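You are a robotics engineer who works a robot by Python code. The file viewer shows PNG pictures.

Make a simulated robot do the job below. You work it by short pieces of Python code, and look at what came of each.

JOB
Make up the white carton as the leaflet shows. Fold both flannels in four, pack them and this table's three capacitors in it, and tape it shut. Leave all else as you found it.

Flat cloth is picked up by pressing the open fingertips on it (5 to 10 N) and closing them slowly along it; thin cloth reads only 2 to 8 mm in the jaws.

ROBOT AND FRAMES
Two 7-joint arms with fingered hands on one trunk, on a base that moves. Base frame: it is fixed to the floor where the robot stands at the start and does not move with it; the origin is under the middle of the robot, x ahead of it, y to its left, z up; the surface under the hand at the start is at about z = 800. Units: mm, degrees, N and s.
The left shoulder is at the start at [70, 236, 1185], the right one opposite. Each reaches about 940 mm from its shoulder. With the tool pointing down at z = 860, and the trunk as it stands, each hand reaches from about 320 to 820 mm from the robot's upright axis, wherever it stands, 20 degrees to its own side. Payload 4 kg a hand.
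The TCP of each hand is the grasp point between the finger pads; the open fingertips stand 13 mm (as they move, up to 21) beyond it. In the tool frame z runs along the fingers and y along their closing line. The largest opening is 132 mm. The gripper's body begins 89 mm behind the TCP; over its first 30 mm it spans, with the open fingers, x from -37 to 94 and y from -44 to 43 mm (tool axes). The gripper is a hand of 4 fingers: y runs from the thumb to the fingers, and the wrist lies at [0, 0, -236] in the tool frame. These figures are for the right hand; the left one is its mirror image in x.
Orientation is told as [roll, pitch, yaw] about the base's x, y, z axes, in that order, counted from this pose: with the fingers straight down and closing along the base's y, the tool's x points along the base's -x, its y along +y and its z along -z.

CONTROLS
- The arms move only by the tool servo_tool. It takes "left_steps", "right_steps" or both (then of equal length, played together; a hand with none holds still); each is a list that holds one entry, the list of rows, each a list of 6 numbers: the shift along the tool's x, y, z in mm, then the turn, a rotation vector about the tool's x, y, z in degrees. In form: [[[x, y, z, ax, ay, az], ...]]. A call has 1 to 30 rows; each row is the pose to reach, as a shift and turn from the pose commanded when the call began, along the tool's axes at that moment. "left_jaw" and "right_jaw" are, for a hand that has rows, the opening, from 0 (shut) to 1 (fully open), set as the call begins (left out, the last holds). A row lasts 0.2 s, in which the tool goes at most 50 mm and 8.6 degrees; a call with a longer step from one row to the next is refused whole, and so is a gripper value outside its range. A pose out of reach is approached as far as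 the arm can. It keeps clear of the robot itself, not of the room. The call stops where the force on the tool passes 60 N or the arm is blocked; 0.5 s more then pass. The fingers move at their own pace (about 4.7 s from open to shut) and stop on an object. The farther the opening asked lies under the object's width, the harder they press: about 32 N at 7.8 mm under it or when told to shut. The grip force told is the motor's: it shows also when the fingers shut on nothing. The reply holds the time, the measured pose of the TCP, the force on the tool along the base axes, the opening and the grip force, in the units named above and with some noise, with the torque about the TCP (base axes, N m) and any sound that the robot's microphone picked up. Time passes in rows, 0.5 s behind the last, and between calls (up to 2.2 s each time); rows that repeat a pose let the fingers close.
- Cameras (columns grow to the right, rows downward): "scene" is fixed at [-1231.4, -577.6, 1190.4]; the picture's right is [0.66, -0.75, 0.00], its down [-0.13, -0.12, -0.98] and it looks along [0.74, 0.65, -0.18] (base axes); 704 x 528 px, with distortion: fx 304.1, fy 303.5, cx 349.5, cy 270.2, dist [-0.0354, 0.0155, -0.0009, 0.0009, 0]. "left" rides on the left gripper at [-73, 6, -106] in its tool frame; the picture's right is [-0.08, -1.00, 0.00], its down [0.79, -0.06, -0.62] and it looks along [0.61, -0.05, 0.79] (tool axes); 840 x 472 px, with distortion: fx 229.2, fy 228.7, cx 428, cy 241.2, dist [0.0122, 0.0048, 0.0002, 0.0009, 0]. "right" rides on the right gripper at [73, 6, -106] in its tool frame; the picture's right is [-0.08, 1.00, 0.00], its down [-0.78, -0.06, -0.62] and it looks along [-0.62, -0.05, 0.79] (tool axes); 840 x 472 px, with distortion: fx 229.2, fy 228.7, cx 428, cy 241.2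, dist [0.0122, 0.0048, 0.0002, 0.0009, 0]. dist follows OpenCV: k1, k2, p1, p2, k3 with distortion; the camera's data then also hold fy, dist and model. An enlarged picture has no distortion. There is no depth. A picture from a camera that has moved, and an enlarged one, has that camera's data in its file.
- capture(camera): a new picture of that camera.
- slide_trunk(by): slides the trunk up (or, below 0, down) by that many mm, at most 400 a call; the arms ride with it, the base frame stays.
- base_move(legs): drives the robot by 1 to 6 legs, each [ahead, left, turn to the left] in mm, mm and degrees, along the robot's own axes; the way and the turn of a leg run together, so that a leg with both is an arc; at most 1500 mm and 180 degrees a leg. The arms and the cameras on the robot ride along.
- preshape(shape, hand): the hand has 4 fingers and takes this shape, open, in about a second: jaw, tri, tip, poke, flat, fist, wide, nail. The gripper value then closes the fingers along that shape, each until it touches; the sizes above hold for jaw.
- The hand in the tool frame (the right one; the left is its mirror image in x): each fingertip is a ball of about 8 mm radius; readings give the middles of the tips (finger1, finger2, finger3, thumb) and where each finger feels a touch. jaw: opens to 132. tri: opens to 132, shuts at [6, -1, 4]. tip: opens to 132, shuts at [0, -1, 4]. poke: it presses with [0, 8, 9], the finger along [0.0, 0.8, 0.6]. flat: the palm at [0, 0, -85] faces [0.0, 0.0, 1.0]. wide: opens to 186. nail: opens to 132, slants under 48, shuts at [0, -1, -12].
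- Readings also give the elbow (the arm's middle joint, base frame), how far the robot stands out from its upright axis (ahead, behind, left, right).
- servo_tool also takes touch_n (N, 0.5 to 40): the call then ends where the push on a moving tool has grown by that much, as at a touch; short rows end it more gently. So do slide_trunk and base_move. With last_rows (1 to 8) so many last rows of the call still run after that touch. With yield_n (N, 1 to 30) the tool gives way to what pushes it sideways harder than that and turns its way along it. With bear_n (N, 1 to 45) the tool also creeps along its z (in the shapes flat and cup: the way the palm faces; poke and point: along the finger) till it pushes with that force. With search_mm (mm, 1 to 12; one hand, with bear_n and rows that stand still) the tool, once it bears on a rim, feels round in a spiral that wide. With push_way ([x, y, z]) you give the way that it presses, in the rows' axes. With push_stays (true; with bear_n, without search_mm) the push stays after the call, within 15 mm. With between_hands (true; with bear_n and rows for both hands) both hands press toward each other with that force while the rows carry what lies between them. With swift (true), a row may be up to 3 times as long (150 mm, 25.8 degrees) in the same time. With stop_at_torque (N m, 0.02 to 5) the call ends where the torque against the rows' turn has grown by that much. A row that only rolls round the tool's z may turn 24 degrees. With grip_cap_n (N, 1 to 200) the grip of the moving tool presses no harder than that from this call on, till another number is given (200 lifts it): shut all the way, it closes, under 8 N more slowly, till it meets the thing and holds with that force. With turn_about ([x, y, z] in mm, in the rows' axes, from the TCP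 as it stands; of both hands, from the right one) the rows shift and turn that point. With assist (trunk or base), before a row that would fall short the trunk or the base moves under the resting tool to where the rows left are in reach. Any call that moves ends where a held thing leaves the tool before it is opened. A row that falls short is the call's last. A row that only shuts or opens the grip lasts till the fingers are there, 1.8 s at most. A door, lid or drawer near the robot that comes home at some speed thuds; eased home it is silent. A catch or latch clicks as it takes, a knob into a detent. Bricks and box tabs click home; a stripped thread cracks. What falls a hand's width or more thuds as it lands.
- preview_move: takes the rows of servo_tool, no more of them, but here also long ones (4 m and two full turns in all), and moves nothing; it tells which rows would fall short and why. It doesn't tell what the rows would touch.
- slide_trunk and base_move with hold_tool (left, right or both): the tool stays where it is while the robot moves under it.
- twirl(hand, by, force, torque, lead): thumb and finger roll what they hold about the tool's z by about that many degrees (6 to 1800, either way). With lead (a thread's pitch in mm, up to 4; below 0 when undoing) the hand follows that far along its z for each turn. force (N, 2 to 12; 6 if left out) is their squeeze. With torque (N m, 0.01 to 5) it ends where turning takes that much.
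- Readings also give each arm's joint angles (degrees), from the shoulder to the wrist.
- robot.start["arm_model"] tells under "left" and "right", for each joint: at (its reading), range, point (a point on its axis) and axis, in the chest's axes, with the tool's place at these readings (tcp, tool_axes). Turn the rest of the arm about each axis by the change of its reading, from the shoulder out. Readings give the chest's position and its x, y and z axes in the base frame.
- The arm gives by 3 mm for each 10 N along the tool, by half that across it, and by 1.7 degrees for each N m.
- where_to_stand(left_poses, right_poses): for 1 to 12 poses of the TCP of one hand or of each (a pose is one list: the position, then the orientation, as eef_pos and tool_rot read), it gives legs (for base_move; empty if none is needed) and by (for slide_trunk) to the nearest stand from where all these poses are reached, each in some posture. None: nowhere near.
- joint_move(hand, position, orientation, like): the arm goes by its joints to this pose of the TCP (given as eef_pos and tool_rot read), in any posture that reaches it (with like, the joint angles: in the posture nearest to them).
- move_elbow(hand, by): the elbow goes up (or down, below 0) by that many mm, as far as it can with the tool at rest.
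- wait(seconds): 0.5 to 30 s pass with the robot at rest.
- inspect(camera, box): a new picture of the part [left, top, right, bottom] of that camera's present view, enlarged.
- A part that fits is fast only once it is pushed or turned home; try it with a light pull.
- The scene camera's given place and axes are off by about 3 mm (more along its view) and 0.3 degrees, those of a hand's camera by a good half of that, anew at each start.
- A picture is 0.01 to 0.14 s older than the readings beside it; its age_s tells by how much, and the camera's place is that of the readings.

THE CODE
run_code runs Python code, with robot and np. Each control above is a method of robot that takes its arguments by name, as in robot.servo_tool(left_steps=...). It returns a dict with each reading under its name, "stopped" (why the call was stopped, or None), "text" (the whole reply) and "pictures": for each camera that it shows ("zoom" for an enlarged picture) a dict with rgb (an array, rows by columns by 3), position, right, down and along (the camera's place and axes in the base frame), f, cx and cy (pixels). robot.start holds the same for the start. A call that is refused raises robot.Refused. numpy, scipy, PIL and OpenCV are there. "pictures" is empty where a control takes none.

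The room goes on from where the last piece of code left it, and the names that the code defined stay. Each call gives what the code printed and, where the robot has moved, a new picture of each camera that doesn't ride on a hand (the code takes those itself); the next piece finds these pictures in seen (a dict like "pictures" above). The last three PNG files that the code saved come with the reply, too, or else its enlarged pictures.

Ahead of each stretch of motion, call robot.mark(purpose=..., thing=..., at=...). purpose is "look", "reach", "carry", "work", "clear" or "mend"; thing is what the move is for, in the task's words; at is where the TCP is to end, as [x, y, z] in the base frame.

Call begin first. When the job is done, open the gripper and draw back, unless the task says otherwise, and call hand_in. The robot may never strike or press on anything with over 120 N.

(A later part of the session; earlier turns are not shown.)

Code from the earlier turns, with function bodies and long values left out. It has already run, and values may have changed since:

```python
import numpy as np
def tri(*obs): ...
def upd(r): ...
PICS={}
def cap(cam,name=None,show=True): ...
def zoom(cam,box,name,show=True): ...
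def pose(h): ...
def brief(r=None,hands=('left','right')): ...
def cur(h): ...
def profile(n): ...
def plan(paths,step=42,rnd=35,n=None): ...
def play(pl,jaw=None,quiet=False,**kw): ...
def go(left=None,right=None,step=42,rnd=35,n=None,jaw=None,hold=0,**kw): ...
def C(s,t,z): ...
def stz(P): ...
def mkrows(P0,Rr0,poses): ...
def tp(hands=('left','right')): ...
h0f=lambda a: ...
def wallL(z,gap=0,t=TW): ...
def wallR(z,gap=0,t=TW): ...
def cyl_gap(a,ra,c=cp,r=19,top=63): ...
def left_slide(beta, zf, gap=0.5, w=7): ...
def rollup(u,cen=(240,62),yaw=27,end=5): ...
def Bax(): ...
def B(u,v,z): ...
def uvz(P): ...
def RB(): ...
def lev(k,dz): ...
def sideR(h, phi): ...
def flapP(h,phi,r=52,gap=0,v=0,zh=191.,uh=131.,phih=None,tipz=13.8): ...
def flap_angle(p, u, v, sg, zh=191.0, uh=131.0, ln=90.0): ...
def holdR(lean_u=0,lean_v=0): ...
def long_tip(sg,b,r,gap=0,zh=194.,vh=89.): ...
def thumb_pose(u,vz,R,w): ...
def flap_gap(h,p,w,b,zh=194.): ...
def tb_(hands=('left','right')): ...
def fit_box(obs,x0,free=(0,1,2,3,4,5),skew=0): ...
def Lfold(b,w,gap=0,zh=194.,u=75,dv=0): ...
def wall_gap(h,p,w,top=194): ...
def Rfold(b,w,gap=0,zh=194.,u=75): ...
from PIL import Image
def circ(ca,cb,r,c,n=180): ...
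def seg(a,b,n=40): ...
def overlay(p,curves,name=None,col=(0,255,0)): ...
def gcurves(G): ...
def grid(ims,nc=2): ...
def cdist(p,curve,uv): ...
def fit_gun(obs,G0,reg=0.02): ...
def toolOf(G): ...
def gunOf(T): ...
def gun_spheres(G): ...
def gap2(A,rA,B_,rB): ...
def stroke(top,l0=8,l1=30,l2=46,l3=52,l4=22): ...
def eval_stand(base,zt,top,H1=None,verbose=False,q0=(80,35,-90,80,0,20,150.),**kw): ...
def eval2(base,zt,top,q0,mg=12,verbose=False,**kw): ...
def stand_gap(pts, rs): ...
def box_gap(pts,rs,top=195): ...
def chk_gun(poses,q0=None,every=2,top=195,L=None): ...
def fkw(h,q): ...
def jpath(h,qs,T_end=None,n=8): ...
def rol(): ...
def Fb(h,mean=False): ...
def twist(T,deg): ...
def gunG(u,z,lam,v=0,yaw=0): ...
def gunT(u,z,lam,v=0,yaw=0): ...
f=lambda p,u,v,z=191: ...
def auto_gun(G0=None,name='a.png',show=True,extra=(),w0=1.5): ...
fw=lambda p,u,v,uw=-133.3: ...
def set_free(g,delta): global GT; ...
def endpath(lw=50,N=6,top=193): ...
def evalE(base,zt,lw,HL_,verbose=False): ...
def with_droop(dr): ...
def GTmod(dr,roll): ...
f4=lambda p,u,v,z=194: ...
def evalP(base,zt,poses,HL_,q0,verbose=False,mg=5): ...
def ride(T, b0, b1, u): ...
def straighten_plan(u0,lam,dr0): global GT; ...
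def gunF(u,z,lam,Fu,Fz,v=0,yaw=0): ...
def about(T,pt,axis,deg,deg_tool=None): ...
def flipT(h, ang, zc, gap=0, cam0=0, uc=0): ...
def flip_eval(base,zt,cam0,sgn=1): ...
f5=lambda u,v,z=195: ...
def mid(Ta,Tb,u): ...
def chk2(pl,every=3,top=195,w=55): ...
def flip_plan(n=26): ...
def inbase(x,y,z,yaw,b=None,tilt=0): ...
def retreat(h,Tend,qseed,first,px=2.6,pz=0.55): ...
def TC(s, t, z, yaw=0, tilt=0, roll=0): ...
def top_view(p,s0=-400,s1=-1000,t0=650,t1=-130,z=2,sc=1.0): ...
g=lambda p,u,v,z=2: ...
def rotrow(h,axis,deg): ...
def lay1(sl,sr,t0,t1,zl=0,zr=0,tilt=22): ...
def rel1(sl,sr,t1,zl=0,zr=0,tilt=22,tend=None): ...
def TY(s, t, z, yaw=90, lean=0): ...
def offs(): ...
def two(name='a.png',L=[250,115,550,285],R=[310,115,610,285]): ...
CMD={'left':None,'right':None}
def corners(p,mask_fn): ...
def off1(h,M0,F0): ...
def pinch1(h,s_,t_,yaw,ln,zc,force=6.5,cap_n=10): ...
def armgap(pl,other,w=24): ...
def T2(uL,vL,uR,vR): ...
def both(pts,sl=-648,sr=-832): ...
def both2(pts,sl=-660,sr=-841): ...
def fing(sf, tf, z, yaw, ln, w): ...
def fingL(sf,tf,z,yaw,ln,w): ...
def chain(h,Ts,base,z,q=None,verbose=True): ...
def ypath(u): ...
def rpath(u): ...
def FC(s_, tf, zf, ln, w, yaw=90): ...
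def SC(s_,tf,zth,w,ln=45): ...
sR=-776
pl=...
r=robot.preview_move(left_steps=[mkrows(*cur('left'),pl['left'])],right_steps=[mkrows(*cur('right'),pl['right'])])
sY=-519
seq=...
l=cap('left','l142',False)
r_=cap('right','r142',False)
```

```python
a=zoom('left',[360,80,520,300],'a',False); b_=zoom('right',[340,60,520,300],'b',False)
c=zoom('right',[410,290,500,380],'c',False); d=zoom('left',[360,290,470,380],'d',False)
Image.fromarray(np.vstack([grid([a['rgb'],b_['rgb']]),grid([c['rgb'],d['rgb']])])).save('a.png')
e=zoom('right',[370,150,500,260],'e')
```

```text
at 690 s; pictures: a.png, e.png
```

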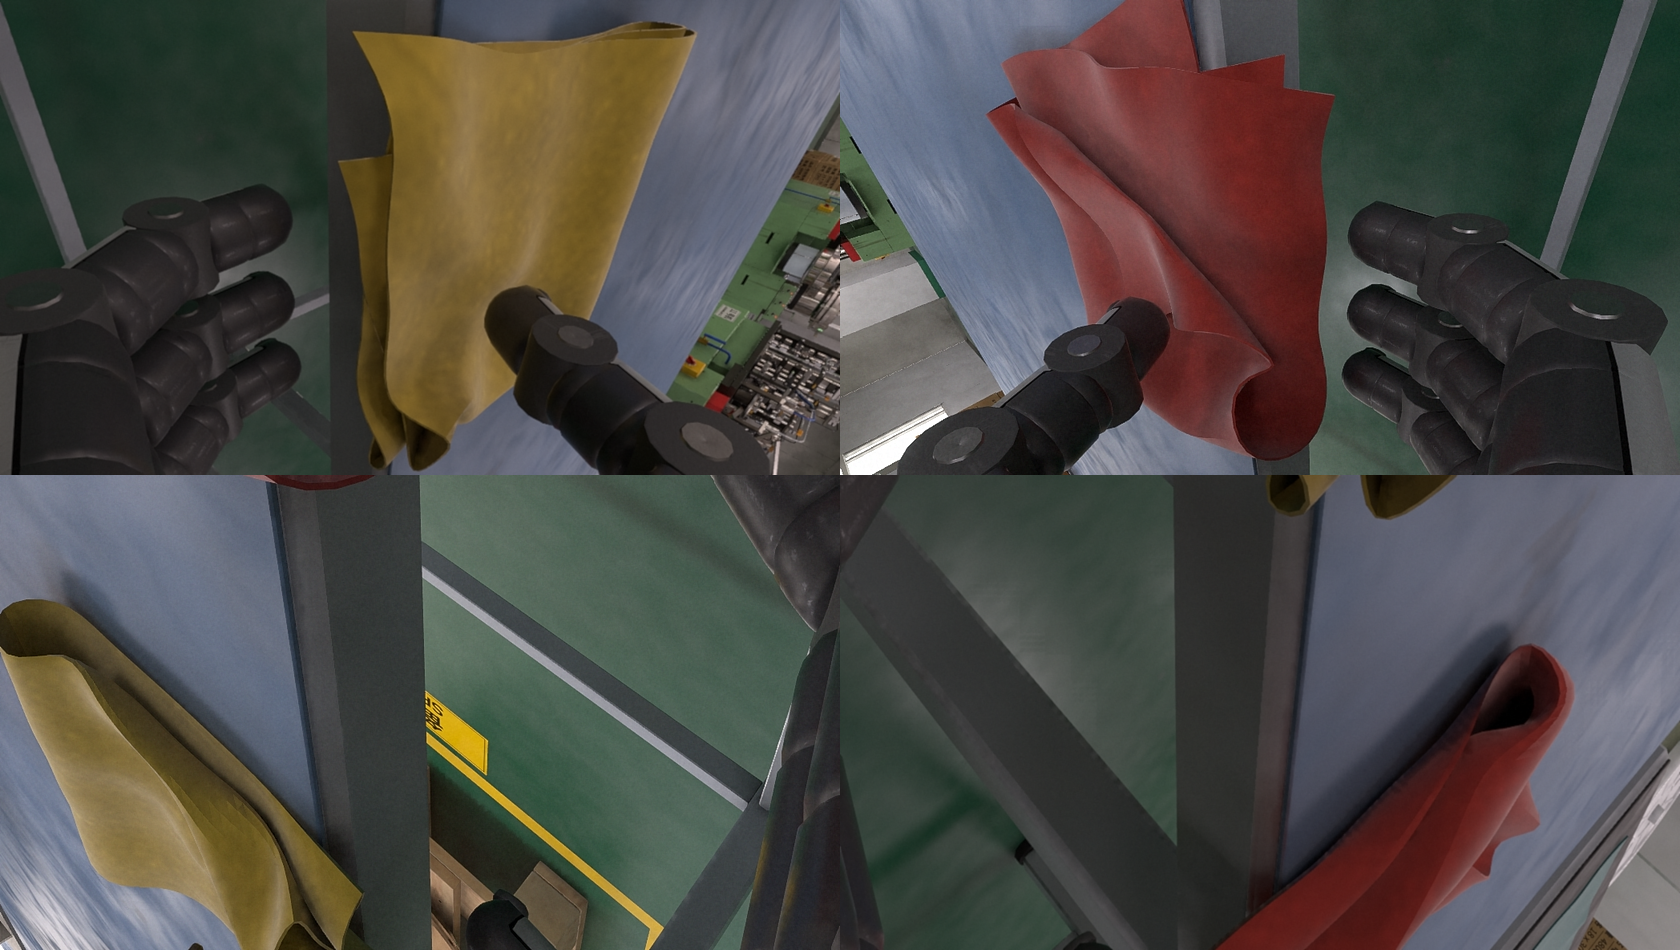

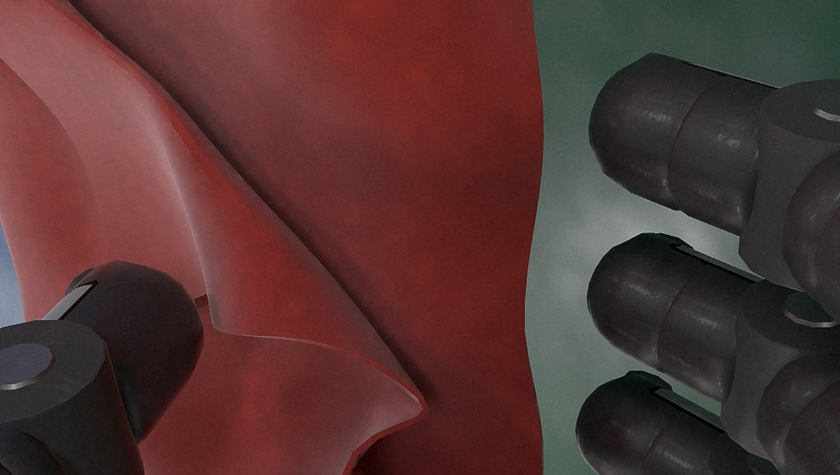

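```python
CMD['right']=None
robot.mark(purpose='mend',thing='red flannel',at=np.round(fing(-745,-70,70,-20,4,50)[0]).tolist())
pl=plan({'right':[FC(sR,-146,25,36,50),TY(-778,-100,85,50,14),fing(-745,-70,72,-20,4,50)]},step=44,rnd=25)
r=robot.preview_move(right_steps=[mkrows(*cur('right'),pl['right'])]); print(len(pl['right']),r['text'].split('\n')[0])
assert r['text'].startswith('every')
play(pl); tp(['right'])
r_=cap('right','r143',False)
b_=zoom('right',[330,70,610,300],'b',False); d=zoom('left',[360,290,470,380],'d',False)
Image.fromarray(grid([b_['rgb'],d['rgb']])).save('a.png')
Image.fromarray(top_view(r_,-670,-910,70,-160,8,3.4)).save('tv.png')
```

```text
19 every row is in reach
t 693.6 stopped=None base=[-141.4, -830.5, -7.3] chestz=1129.4
 R P[377.4, -1029.4, 870.8] rpy[-4.0, 0.2, -27.2] F[0.0, -0.4, 0.7] M[0.06, 0.0, -0.01] w49.6 g0.1 q[118, 20, -121, 97, -71, 23, 93]
  >> right joints allow a turn about the tool's z of: [80.0, -270.0]
  right [-779.   -82.4   72.3] [[-740.5, -94.0, 63.9], [-748.5, -71.1, 65.7], [-755.7, -49.7, 65.3], [-812.3, -94.5, 70.8]]
at 694 s; pictures: scene, a.png, tv.png
```

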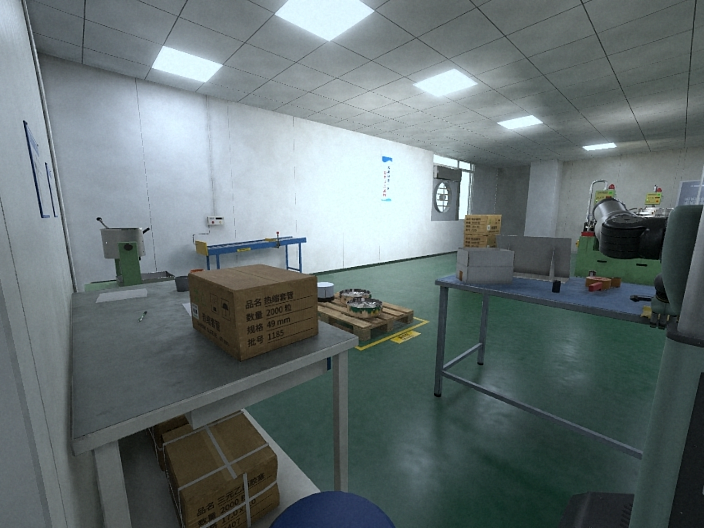

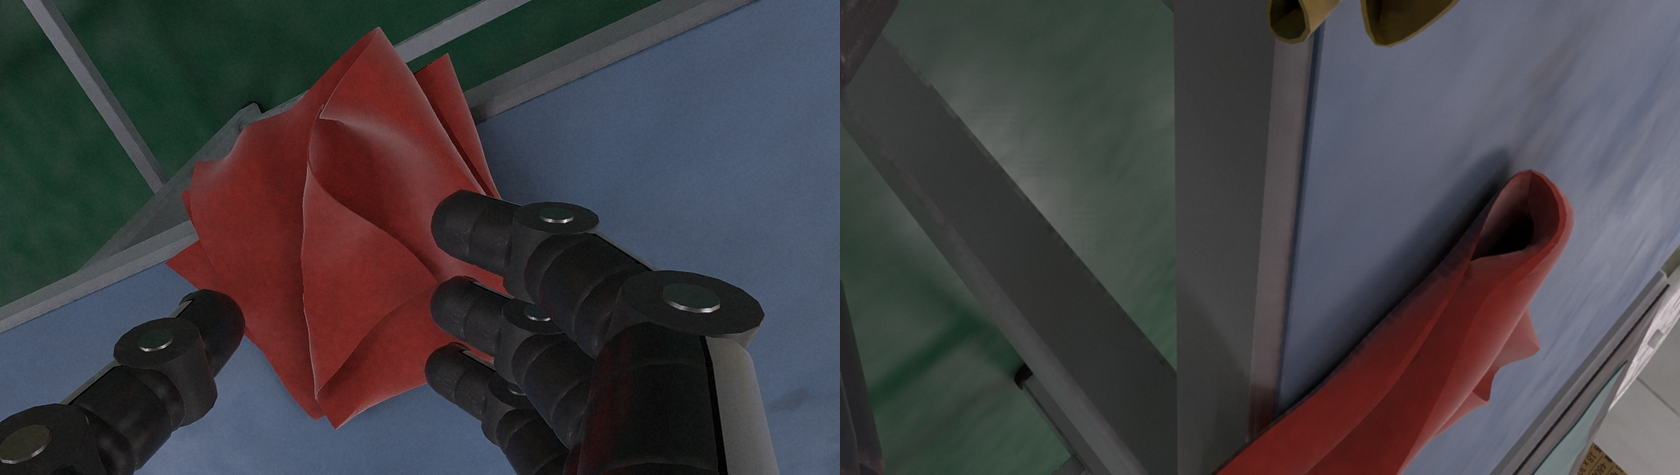

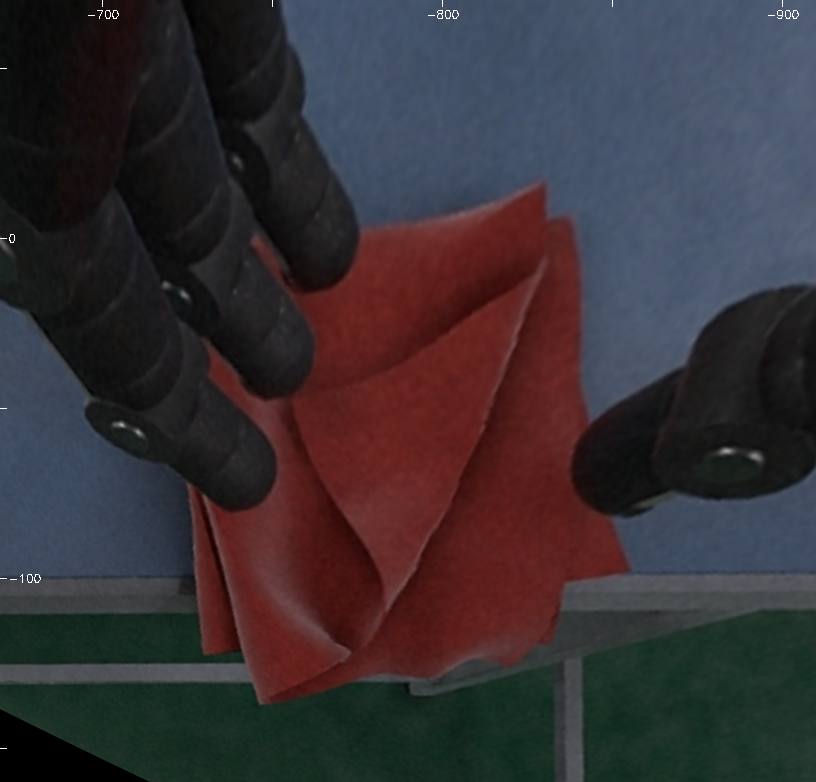

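```python
e=PICS['e']; b_=PICS['b']
cur_edge=np.array([(322,119),(312,150),(308,170),(325,190),(345,206),(372,222),(400,243),(420,263),(436,282)],float)
dd=np.r_[0,np.cumsum(np.linalg.norm(np.diff(cur_edge,axis=0),axis=1))]; uu=np.linspace(0,dd[-1],120); ce=np.c_[np.interp(uu,dd,cur_edge[:,0]),np.interp(uu,dd,cur_edge[:,1])]
for pe in[(425,405),(380,372),(330,350),(270,337),(215,330),(207,295)]:
    best=min(((sum(tri((e,*pe),(b_,*c_))[1]),tuple(c_)) for c_ in ce)); X=tri((e,*pe),(b_,*best[1]))[0]; print(pe,np.round(best[1]),round(best[0],1),stz(X).round(1))
```

```text
(425, 405) [322. 119.] 2.4 [-771.1 -122.3   11.9]
(380, 372) [317. 133.] 0.2 [-774.7 -118.2   14.1]
(330, 350) [311. 155.] 0.0 [-778.6 -113.9   18.3]
(270, 337) [316. 180.] 0.0 [-779.6 -106.9   22.1]
(215, 330) [362. 216.] 0.0 [-771.   -88.6   19. ]
(207, 295) [399. 242.] 0.0 [-763.8  -69.6    8.1]
at 694 s; pictures: none, as the robot has not moved
```

```python
def F3(s_,t_,z_,yaw=-22,ln=6,w=50,x=-23):
    P,R=TY(0,0,0,yaw,ln); off=R@np.array([x,w/2+8,5.]); return C(s_,t_,z_)-off,R
T=F3(-757,-100,30); print([stz(T[0]+T[1]@np.array([x,33,5.])).round(1) for x in(23,0,-23)])
robot.mark(purpose='mend',thing='red flannel',at=np.round(F3(-792,-58,22)[0]).tolist())
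pl=plan({'right':[F3(-755,-100,40),F3(-760,-98,19),F3(-777,-88,18),F3(-790,-60,21)]},step=14,rnd=6); print(len(pl['right']))
play(pl); tp(['right'])
b_=zoom('right',[300,70,600,320],'b',False); d=zoom('left',[340,290,470,390],'d',False)
Image.fromarray(grid([b_['rgb'],d['rgb']])).save('a.png')
```

```text
[array([-739.8, -142.7,   30. ]), array([-748.4, -121.3,   30. ]), array([-757., -100.,   30.])]
11
t 696.2 stopped=None base=[-141.4, -830.5, -7.3] chestz=1128.4
 R P[362.4, -1060.2, 827.9] rpy[-6.1, 0.1, -29.1] F[-0.2, -0.3, 0.6] M[0.07, -0.03, -0.01] w49.6 g0.0 q[114, 23, -123, 100, -70, 18, 94]
  >> right joints allow a turn about the tool's z of: [80.0, -270.0]
  right [-811.5  -93.4   29.4] [[-772.9, -103.8, 19.8], [-781.6, -81.1, 21.6], [-789.5, -60.0, 21.2], [-844.4, -106.6, 29.2]]
at 696 s; pictures: scene, a.png
```

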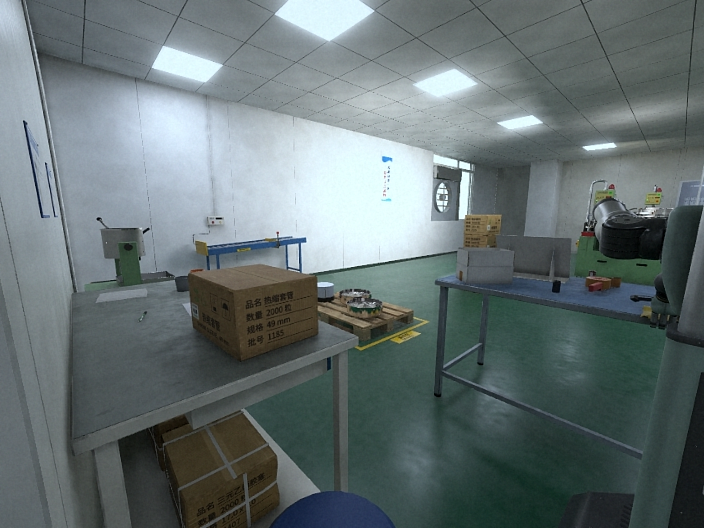

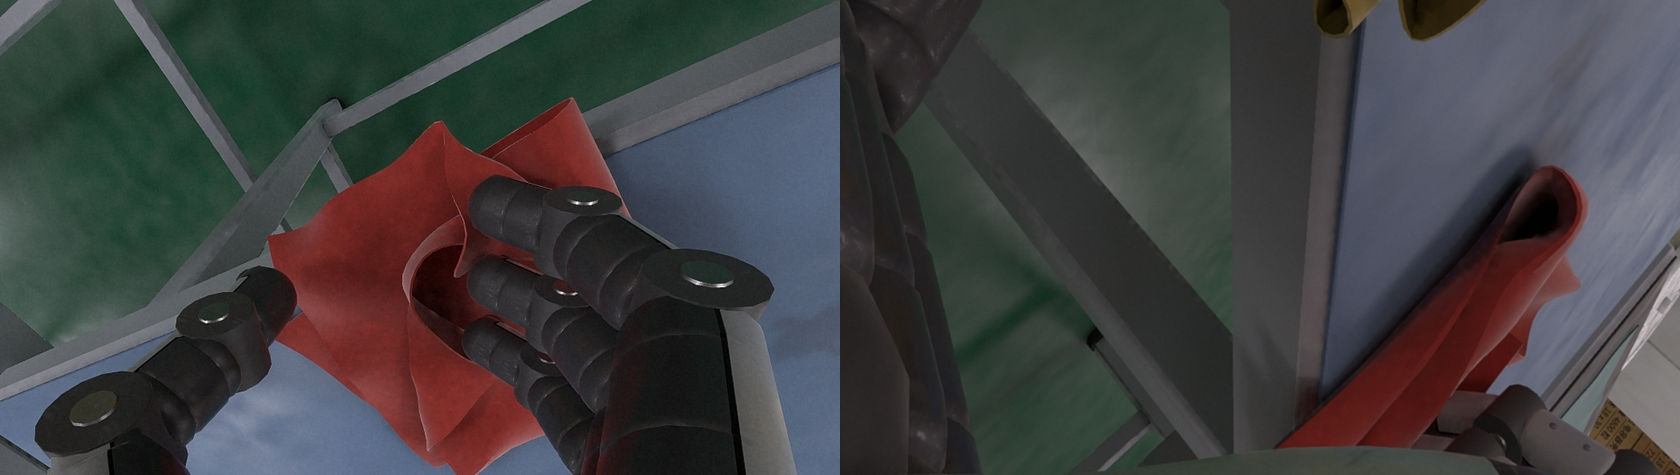

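```python
b_=zoom('right',[420,170,540,300],'b')
r_=cap('right','r144',False)
Image.fromarray(top_view(r_,-670,-910,70,-160,8,3.4)).save('tv.png')
```

```text
at 696 s; pictures: b.png, tv.png
```

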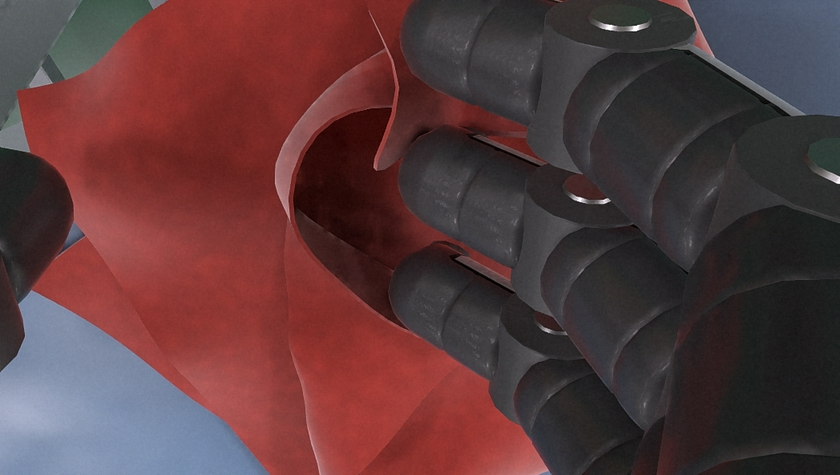

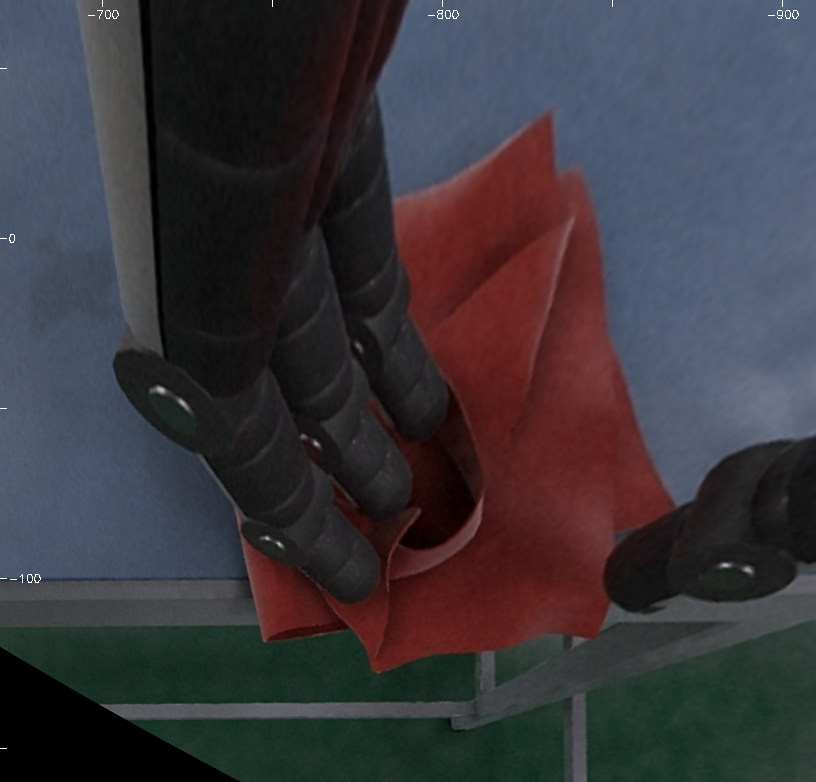

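```python
robot.mark(purpose='mend',thing='red flannel',at=np.round(F3(-878,-66,28)[0]).tolist())
pl=plan({'right':[F3(-800,-44,29),F3(-832,-44,31),F3(-878,-62,28)]},step=16,rnd=10); print(len(pl['right']))
play(pl); tp(['right'])
r_=cap('right','r145',False)
b_=zoom('right',[400,70,740,330],'b',False); d=zoom('left',[340,290,470,390],'d',False)
Image.fromarray(grid([b_['rgb'],d['rgb']])).save('a.png')
Image.fromarray(top_view(r_,-670,-910,70,-160,8,3.4)).save('tv.png')
```

```text
9
t 698.4 stopped=None base=[-141.4, -830.5, -7.3] chestz=1129.9
 R P[349.4, -1147.7, 834.6] rpy[-5.9, 0.2, -29.2] F[0.4, -0.5, 0.8] M[0.1, 0.07, -0.01] w49.6 g0.0 q[118, 34, -128, 102, -70, 17, 85]
  >> right joints allow a turn about the tool's z of: [90.0, -260.0]
  right [-899.9  -95.3   36.1] [[-861.3, -105.6, 26.6], [-870.0, -82.9, 28.4], [-878.0, -61.8, 28.0], [-932.8, -108.5, 35.7]]
at 698 s; pictures: scene, a.png, tv.png
```

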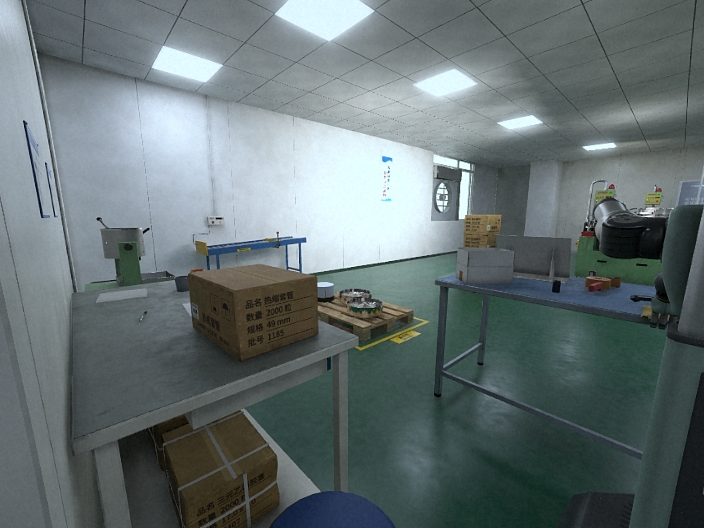

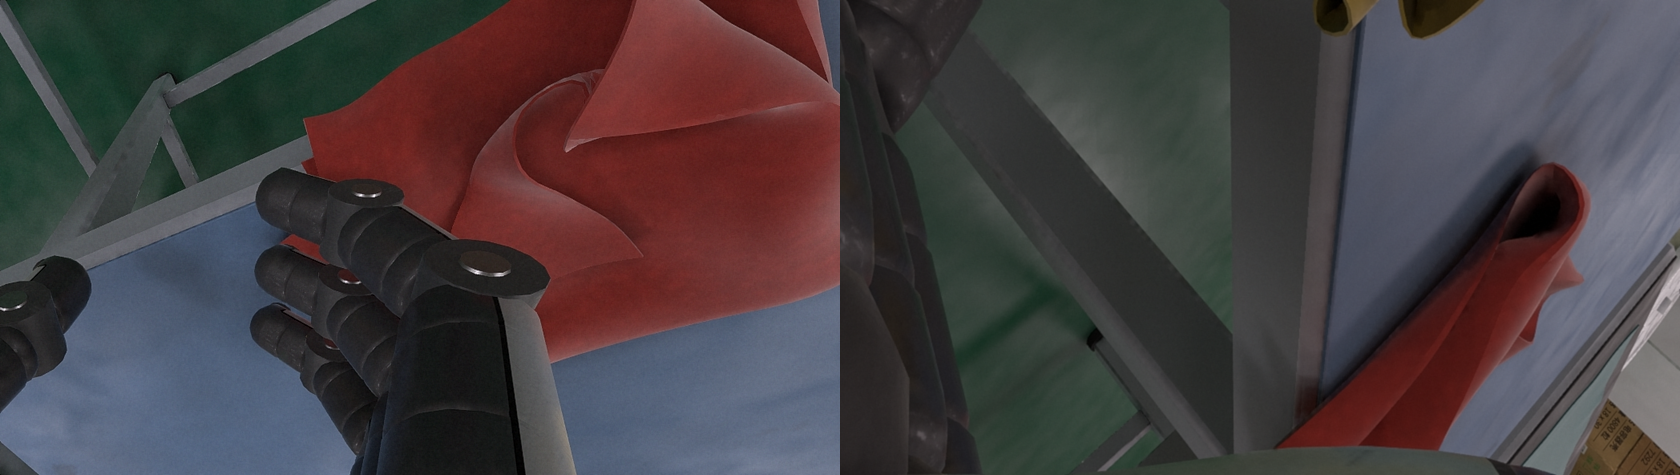

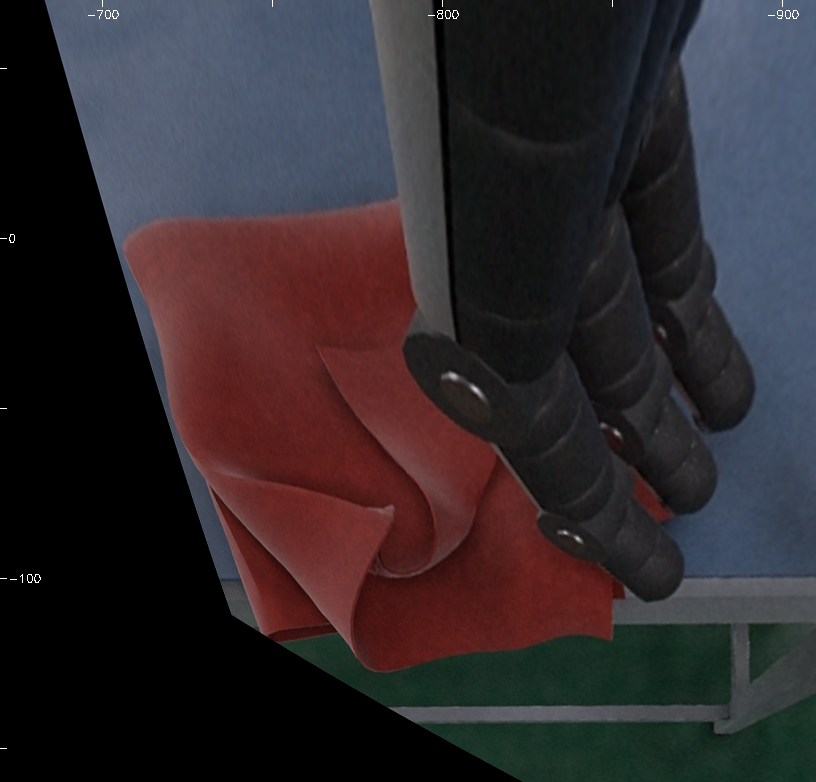

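```python
b_=zoom('right',[520,40,800,250],'b',False); d=zoom('left',[400,320,470,375],'d',False)
Image.fromarray(grid([b_['rgb'],d['rgb']])).save('a.png')
```

```text
at 698 s; pictures: a.png
```

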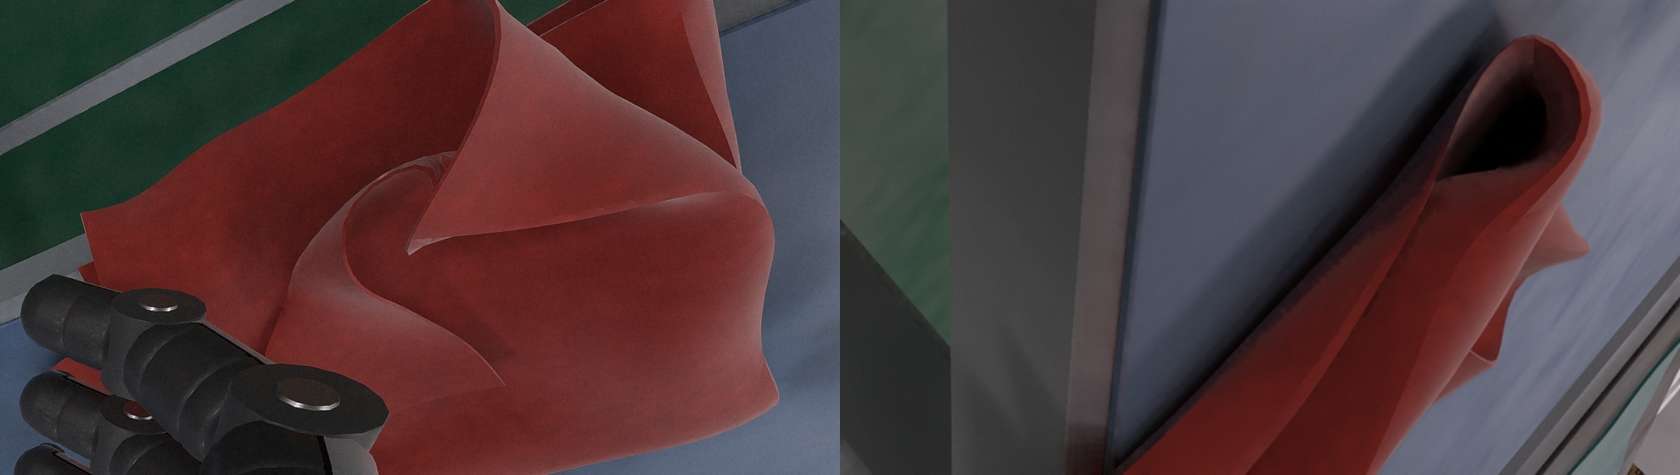

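```python
b_=PICS['b']; d=PICS['d']
for nm,pr,pl_ in(('D',(408,250),(748,250)),('cone',(350,275),(655,360)),('sidefold top',(497,15),(700,40))):
    X,e_=tri((b_,*pr),(d,*pl_)); print(nm,stz(X).round(1),e_)
for p_ in[(505,387),(730,195),(450,160),(290,285),(265,360),(778,400),(80,213)]: print(p_,g(b_,*p_,8),g(b_,*p_,16))
```

```text
D [-763.9  -43.3    6.8] [32.7, 32.7]
cone [-783.7  -51.3    8.7] [24.6, 24.6]
sidefold top [-725.5  -66.5  -13.3] [51.1, 51.1]
(505, 387) [-762.6  -30.4    8. ] [-768.3  -38.    16. ]
(730, 195) [-730.7  -66.5    8. ] [-738.2  -71.9   16. ]
(450, 160) [-778.9  -96.4    8. ] [-783.6 -100.1   16. ]
(290, 285) [-809.  -81.    8.] [-811.9  -85.6   16. ]
(265, 360) [-816.   -61.9    8. ] [-818.5  -67.6   16. ]
(778, 400) [-705.8   -2.5    8. ] [-714.9  -11.7   16. ]
(80, 213) [-849.8 -118.     8. ] [-850.3 -120.3   16. ]
at 698 s; pictures: none, as the robot has not moved
```

```python
CMD['left']=None; CMD['right']=None
robot.mark(purpose='mend',thing='both flannels',at=C(-520,-48,18).round().tolist())
pl=plan({'left':[FC(-519,-146,22,36,50),TY(-520,-95,80,135,12),TY(-520,-50,50,178,0),TY(-520,-48,28,178,0)],'right':[TY(-895,-90,62,-22,5),TY(-790,-40,64,-8,0),TY(-781,-36,45,-5,0),TY(-781,-36,30,-5,0)]},step=44,rnd=18)
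r=robot.preview_move(left_steps=[mkrows(*cur('left'),pl['left'])],right_steps=[mkrows(*cur('right'),pl['right'])]); print(len(pl['left']),r['text'].split('\n')[0])
assert r['text'].startswith('every')
play(pl,jaw={'left':28/132,'right':40/132},quiet=True)
l=cap('left','l146',False); r_=cap('right','r146',False)
two('a.png',L=[200,40,660,340],R=[200,40,660,340])
Image.fromarray(grid([top_view(l,-400,-640,80,-160,6,2.8),top_view(r_,-670,-910,80,-160,6,2.8)])).save('tv.png')
z=zoom('scene',[625,275,690,330],'z'); tp()
```

```text
16 every row is in reach
  left [-519.8  -48.6   27.4] [[-540.7, -72.2, 22.3], [-542.6, -49.3, 22.6], [-542.9, -26.6, 21.0], [-496.5, -47.9, 24.0]]
  right [-780.3  -35.4   29.5] [[-750.8, -55.4, 23.8], [-752.1, -32.7, 24.6], [-755.1, -9.7, 24.0], [-810.1, -38.2, 27.1]]
at 702 s; pictures: scene, a.png, tv.png, z.png
```

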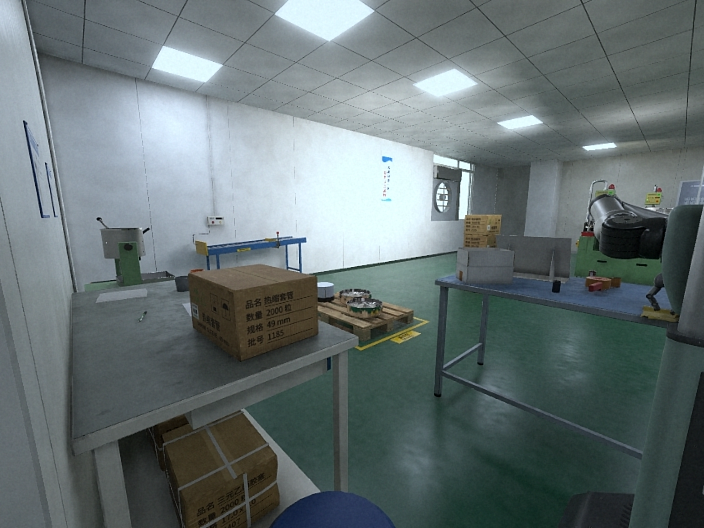

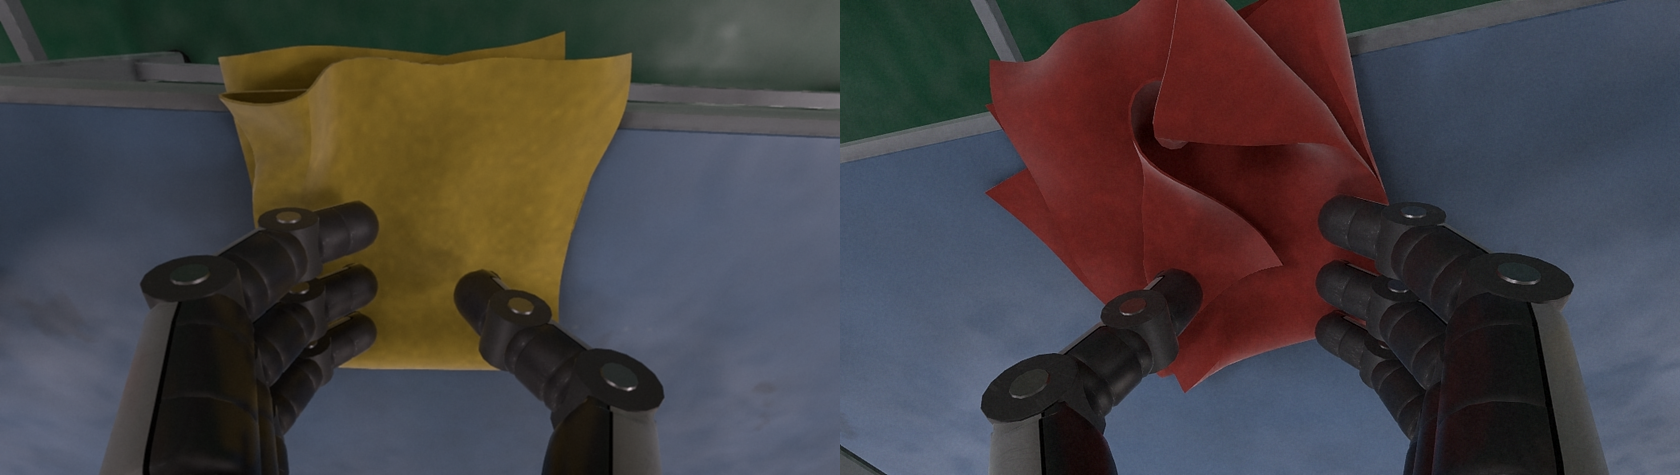

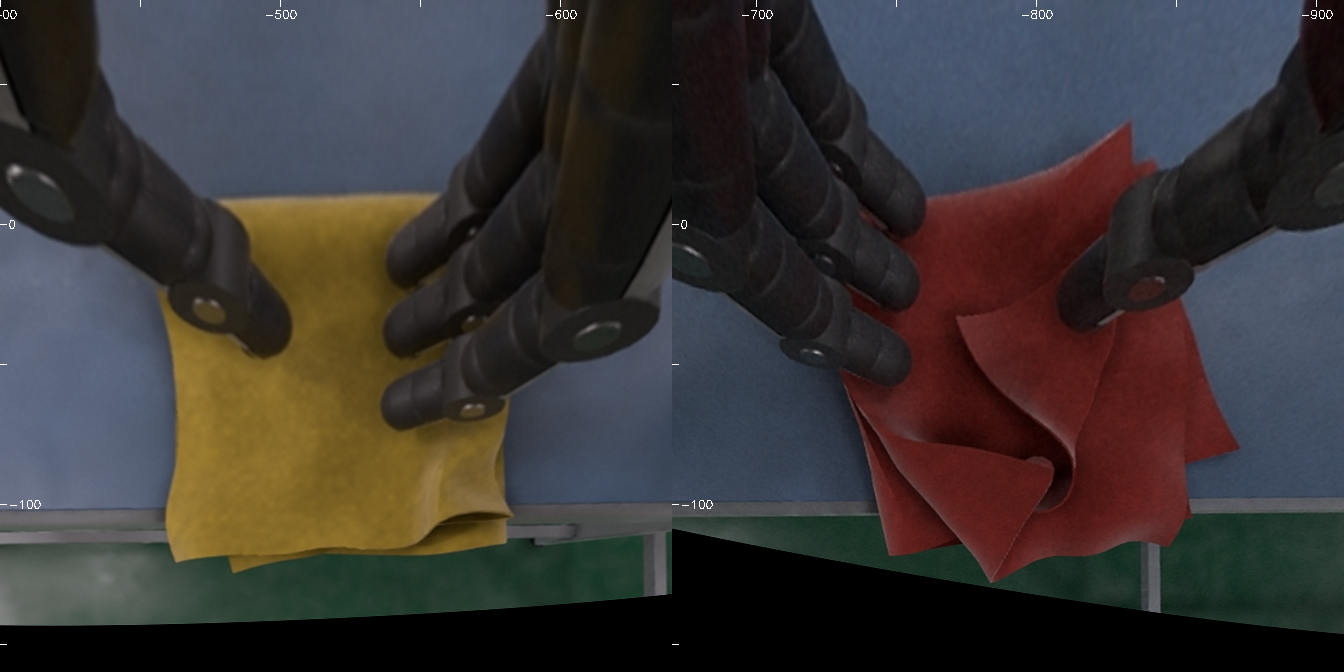

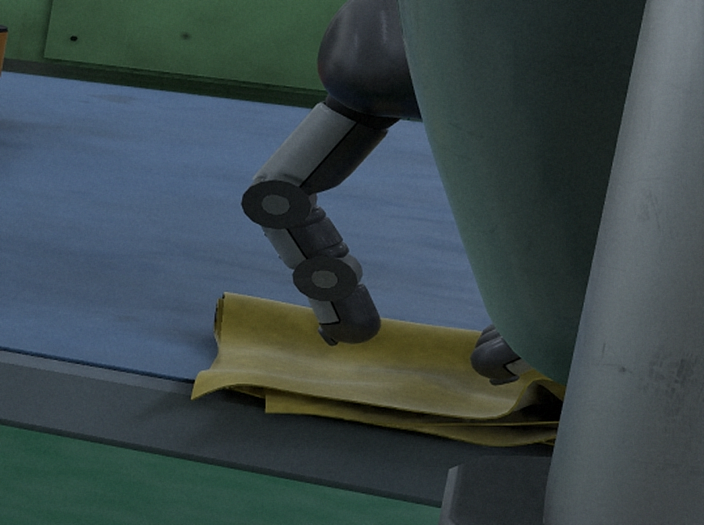

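```python
brief()
pl_=cap('left','l',False); pr_=cap('right','r',False); ps_=cap('scene','s',False)
Image.fromarray(grid([pl_['rgb'],pr_['rgb']])).save('a.png')
im=np.hstack([top_view(pl_,-400,-680,80,-150,8,2.0),top_view(pr_,-660,-940,80,-150,8,2.0)])
Image.fromarray(im).save('b.png')
Image.fromarray(ps_['rgb']).save('c.png')
```

```text
t 702.0 stopped=None base=[-141.4, -830.5, -7.3] chestz=1130.3
 L P[443.7, -776.5, 825.9] rpy[-0.1, -0.3, 171.1] F[0.2, -0.1, -0.1] M[0.01, 0.02, 0.03] w27.2 g0.0 q[109, 21, -118, 90, -69, 18, 66]
 R P[423.9, -1036.6, 828.0] rpy[0.1, -0.2, -12.4] F[0.2, -0.5, 0.7] M[0.09, 0.03, -0.01] w40.8 g0.1 q[112, 19, -125, 88, -64, 22, 73]
at 702 s; pictures: a.png, b.png, c.png
```

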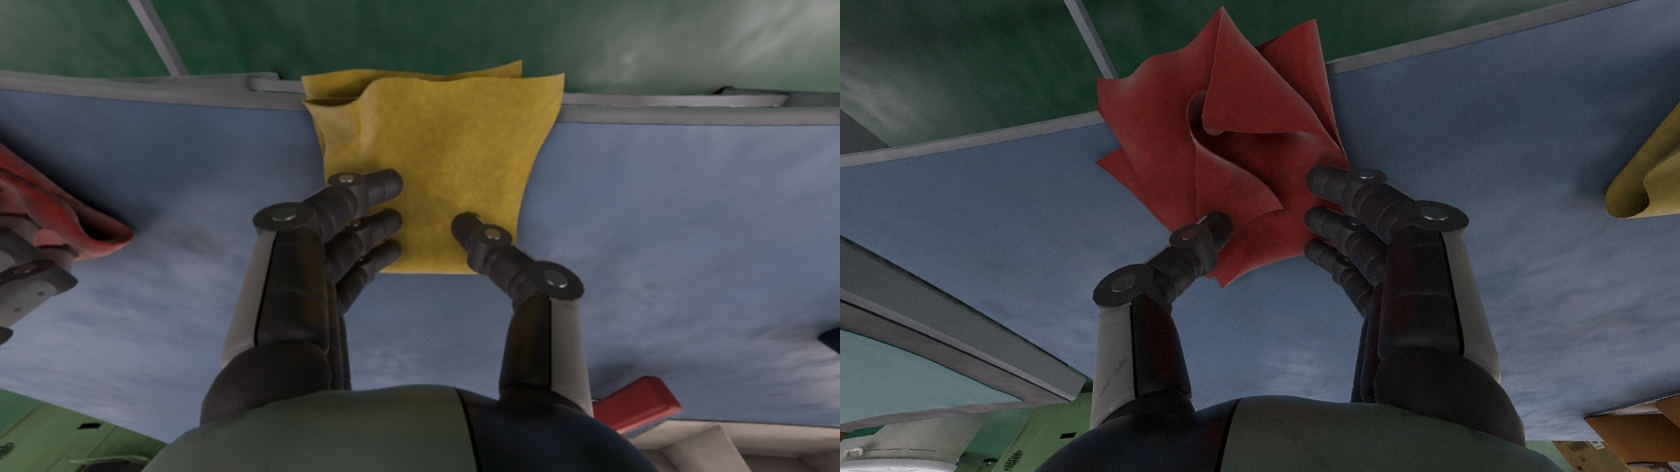

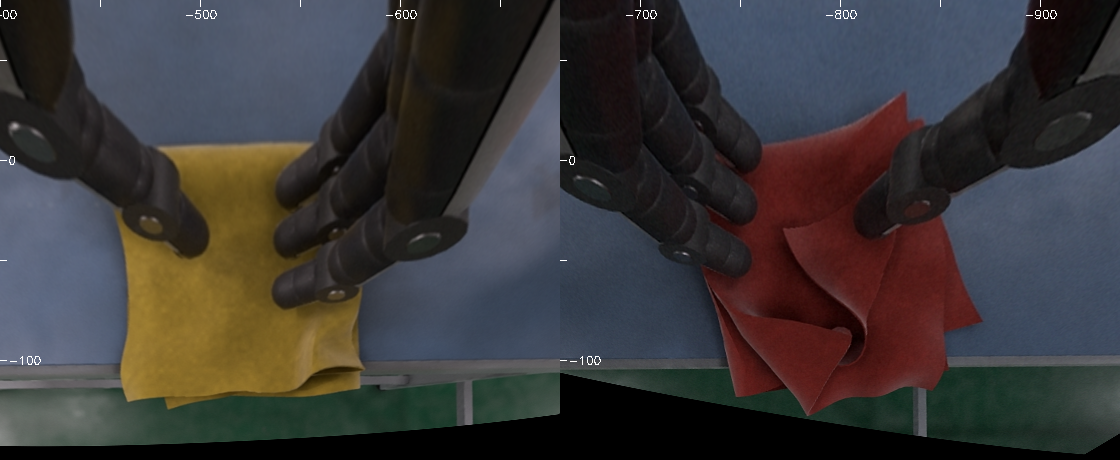

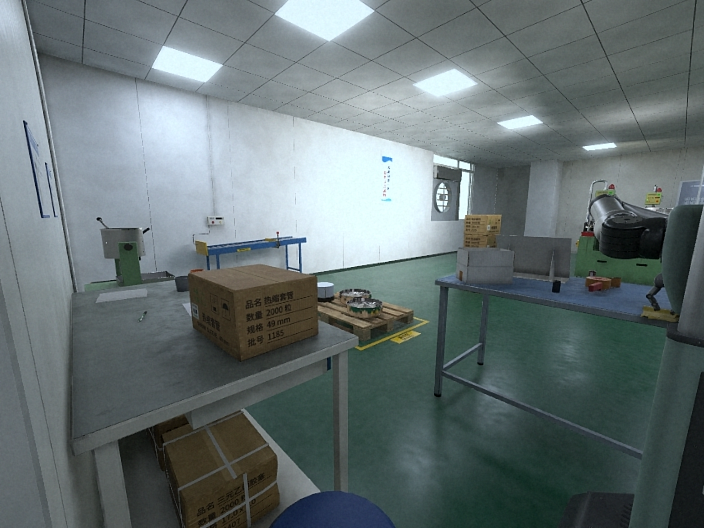

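```python
robot.mark(purpose='work',thing='folded flannels',at=[float(x) for x in C(-520,-10,17)])
r=go(left=[TY(-520,-48.6,18.5,178,0)],right=[TY(-780,-35,20.5,-5,0)],n=2,quiet=True)
r=play({'left':[TY(-520,-48.6,17,178,0)]*2,'right':[TY(-780,-35,19,-5,0)]*2},bear_n=4.0)
tp(['left','right'])
zl=stz(pose('left')[0])[2]; zr=stz(pose('right')[0])[2]
r=go(left=[TY(-520,-10,zl,178,0)],right=[TY(-780,-2,zr,-5,0)],n=4,bear_n=4.0)
print(stz(pose('left')[0]),stz(pose('right')[0]))
pl_=cap('left','l',False); pr_=cap('right','r',False)
im=np.hstack([top_view(pl_,-400,-680,120,-130,8,2.0),top_view(pr_,-660,-940,120,-130,8,2.0)])
Image.fromarray(im).save('b.png')
```

```text
t 703.9 stopped=None base=[-141.4, -830.5, -7.3] chestz=1130.4
 L P[443.6, -776.9, 814.1] rpy[0.0, -0.1, 171.0] F[-0.5, -0.5, 3.6] M[0.01, 0.0, 0.03] w28.0 g0.1 q[108, 21, -119, 89, -68, 17, 65]
 R P[424.5, -1035.3, 817.2] rpy[0.2, -0.2, -12.4] F[0.0, -0.9, 2.4] M[0.13, 0.0, -0.01] w40.8 g0.0 q[111, 19, -125, 88, -63, 21, 73]
  >> left joints allow a turn about the tool's z of: [250.0, -110.0] | right joints allow a turn about the tool's z of: [110.0, -250.0]
  left [-520.2  -48.6   15.6] [[-541.1, -72.3, 10.4], [-543.0, -49.3, 10.8], [-543.1, -27.2, 9.9], [-496.9, -47.9, 12.2]]
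  right [-778.9  -35.    18.7] [[-749.4, -55.0, 13.0], [-750.8, -32.2, 13.8], [-753.7, -9.3, 13.3], [-808.7, -37.8, 16.3]]
t 705.3 stopped=None base=[-141.4, -830.5, -7.3] chestz=1130.3
 L P[481.4, -781.6, 814.5] rpy[-0.1, 0.0, 170.4] F[-0.9, 0.5, 3.9] M[-0.11, 0.03, 0.0] w28.0 g0.0 q[107, 17, -120, 78, -68, 20, 59]
 R P[457.3, -1040.6, 817.0] rpy[0.0, 0.1, -12.4] F[-0.7, -0.2, 5.3] M[0.14, -0.02, 0.02] w40.0 g0.1 q[110, 15, -126, 78, -63, 25, 68]
  >> left joints allow a turn about the tool's z of: [240.0, -120.0] | right joints allow a turn about the tool's z of: [110.0, -250.0]
[-520.1  -10.5   16. ] [-780.1   -1.8   18.5]
at 705 s; pictures: scene, b.png
```

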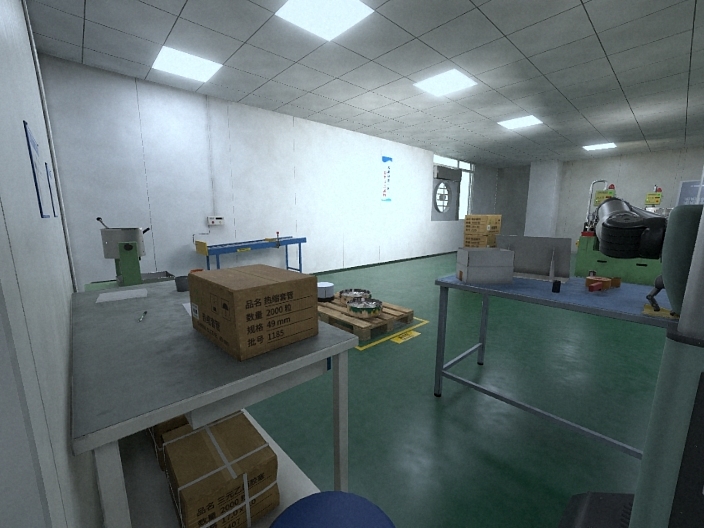

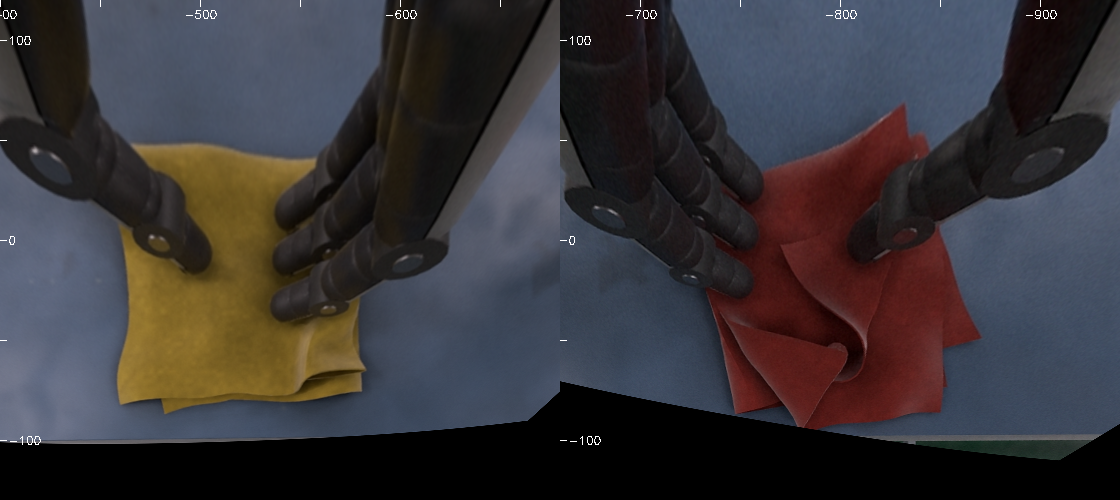

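```python
robot.mark(purpose='work',thing='folded flannels',at=[float(x) for x in pose('left')[0]])
u=profile(12)[0]
L=[[0,0,0,0,0,float(179*x)] for x in u]; Rr=[[0,0,0,0,0,float(-168*x)] for x in u]
r=upd(robot.servo_tool(left_steps=[L],right_steps=[Rr],bear_n=4.0)); CMD['left']=CMD['right']=None; brief(r)
print(stz(pose('left')[0]),stz(pose('right')[0]))
pl_=cap('left','l',False); pr_=cap('right','r',False)
Image.fromarray(grid([pl_['rgb'],pr_['rgb']])).save('a.png')
im=np.hstack([top_view(pl_,-400,-680,120,-130,8,2.0),top_view(pr_,-660,-940,120,-130,8,2.0)])
Image.fromarray(im).save('b.png')
```

```text
t 708.6 stopped=None base=[-141.4, -830.5, -7.3] chestz=1130.3
 L P[482.0, -781.6, 815.3] rpy[0.2, -0.1, -8.5] F[-0.7, 0.1, 4.3] M[0.14, -0.1, 0.06] w28.4 g0.3 q[120, 6, -148, 85, -38, 34, -103]
 R P[457.3, -1040.8, 817.3] rpy[0.4, 0.0, 156.1] F[-0.2, 0.0, 4.5] M[0.03, 0.09, -0.03] w41.2 g0.0 q[120, 6, -148, 83, -39, 35, -86]
  >> left joints allow a turn about the tool's z of: [60.0, -300.0] | right joints allow a turn about the tool's z of: [280.0, -80.0]
[-520.   -10.    16.8] [-780.3   -1.7   18.8]
at 709 s; pictures: scene, a.png, b.png
```

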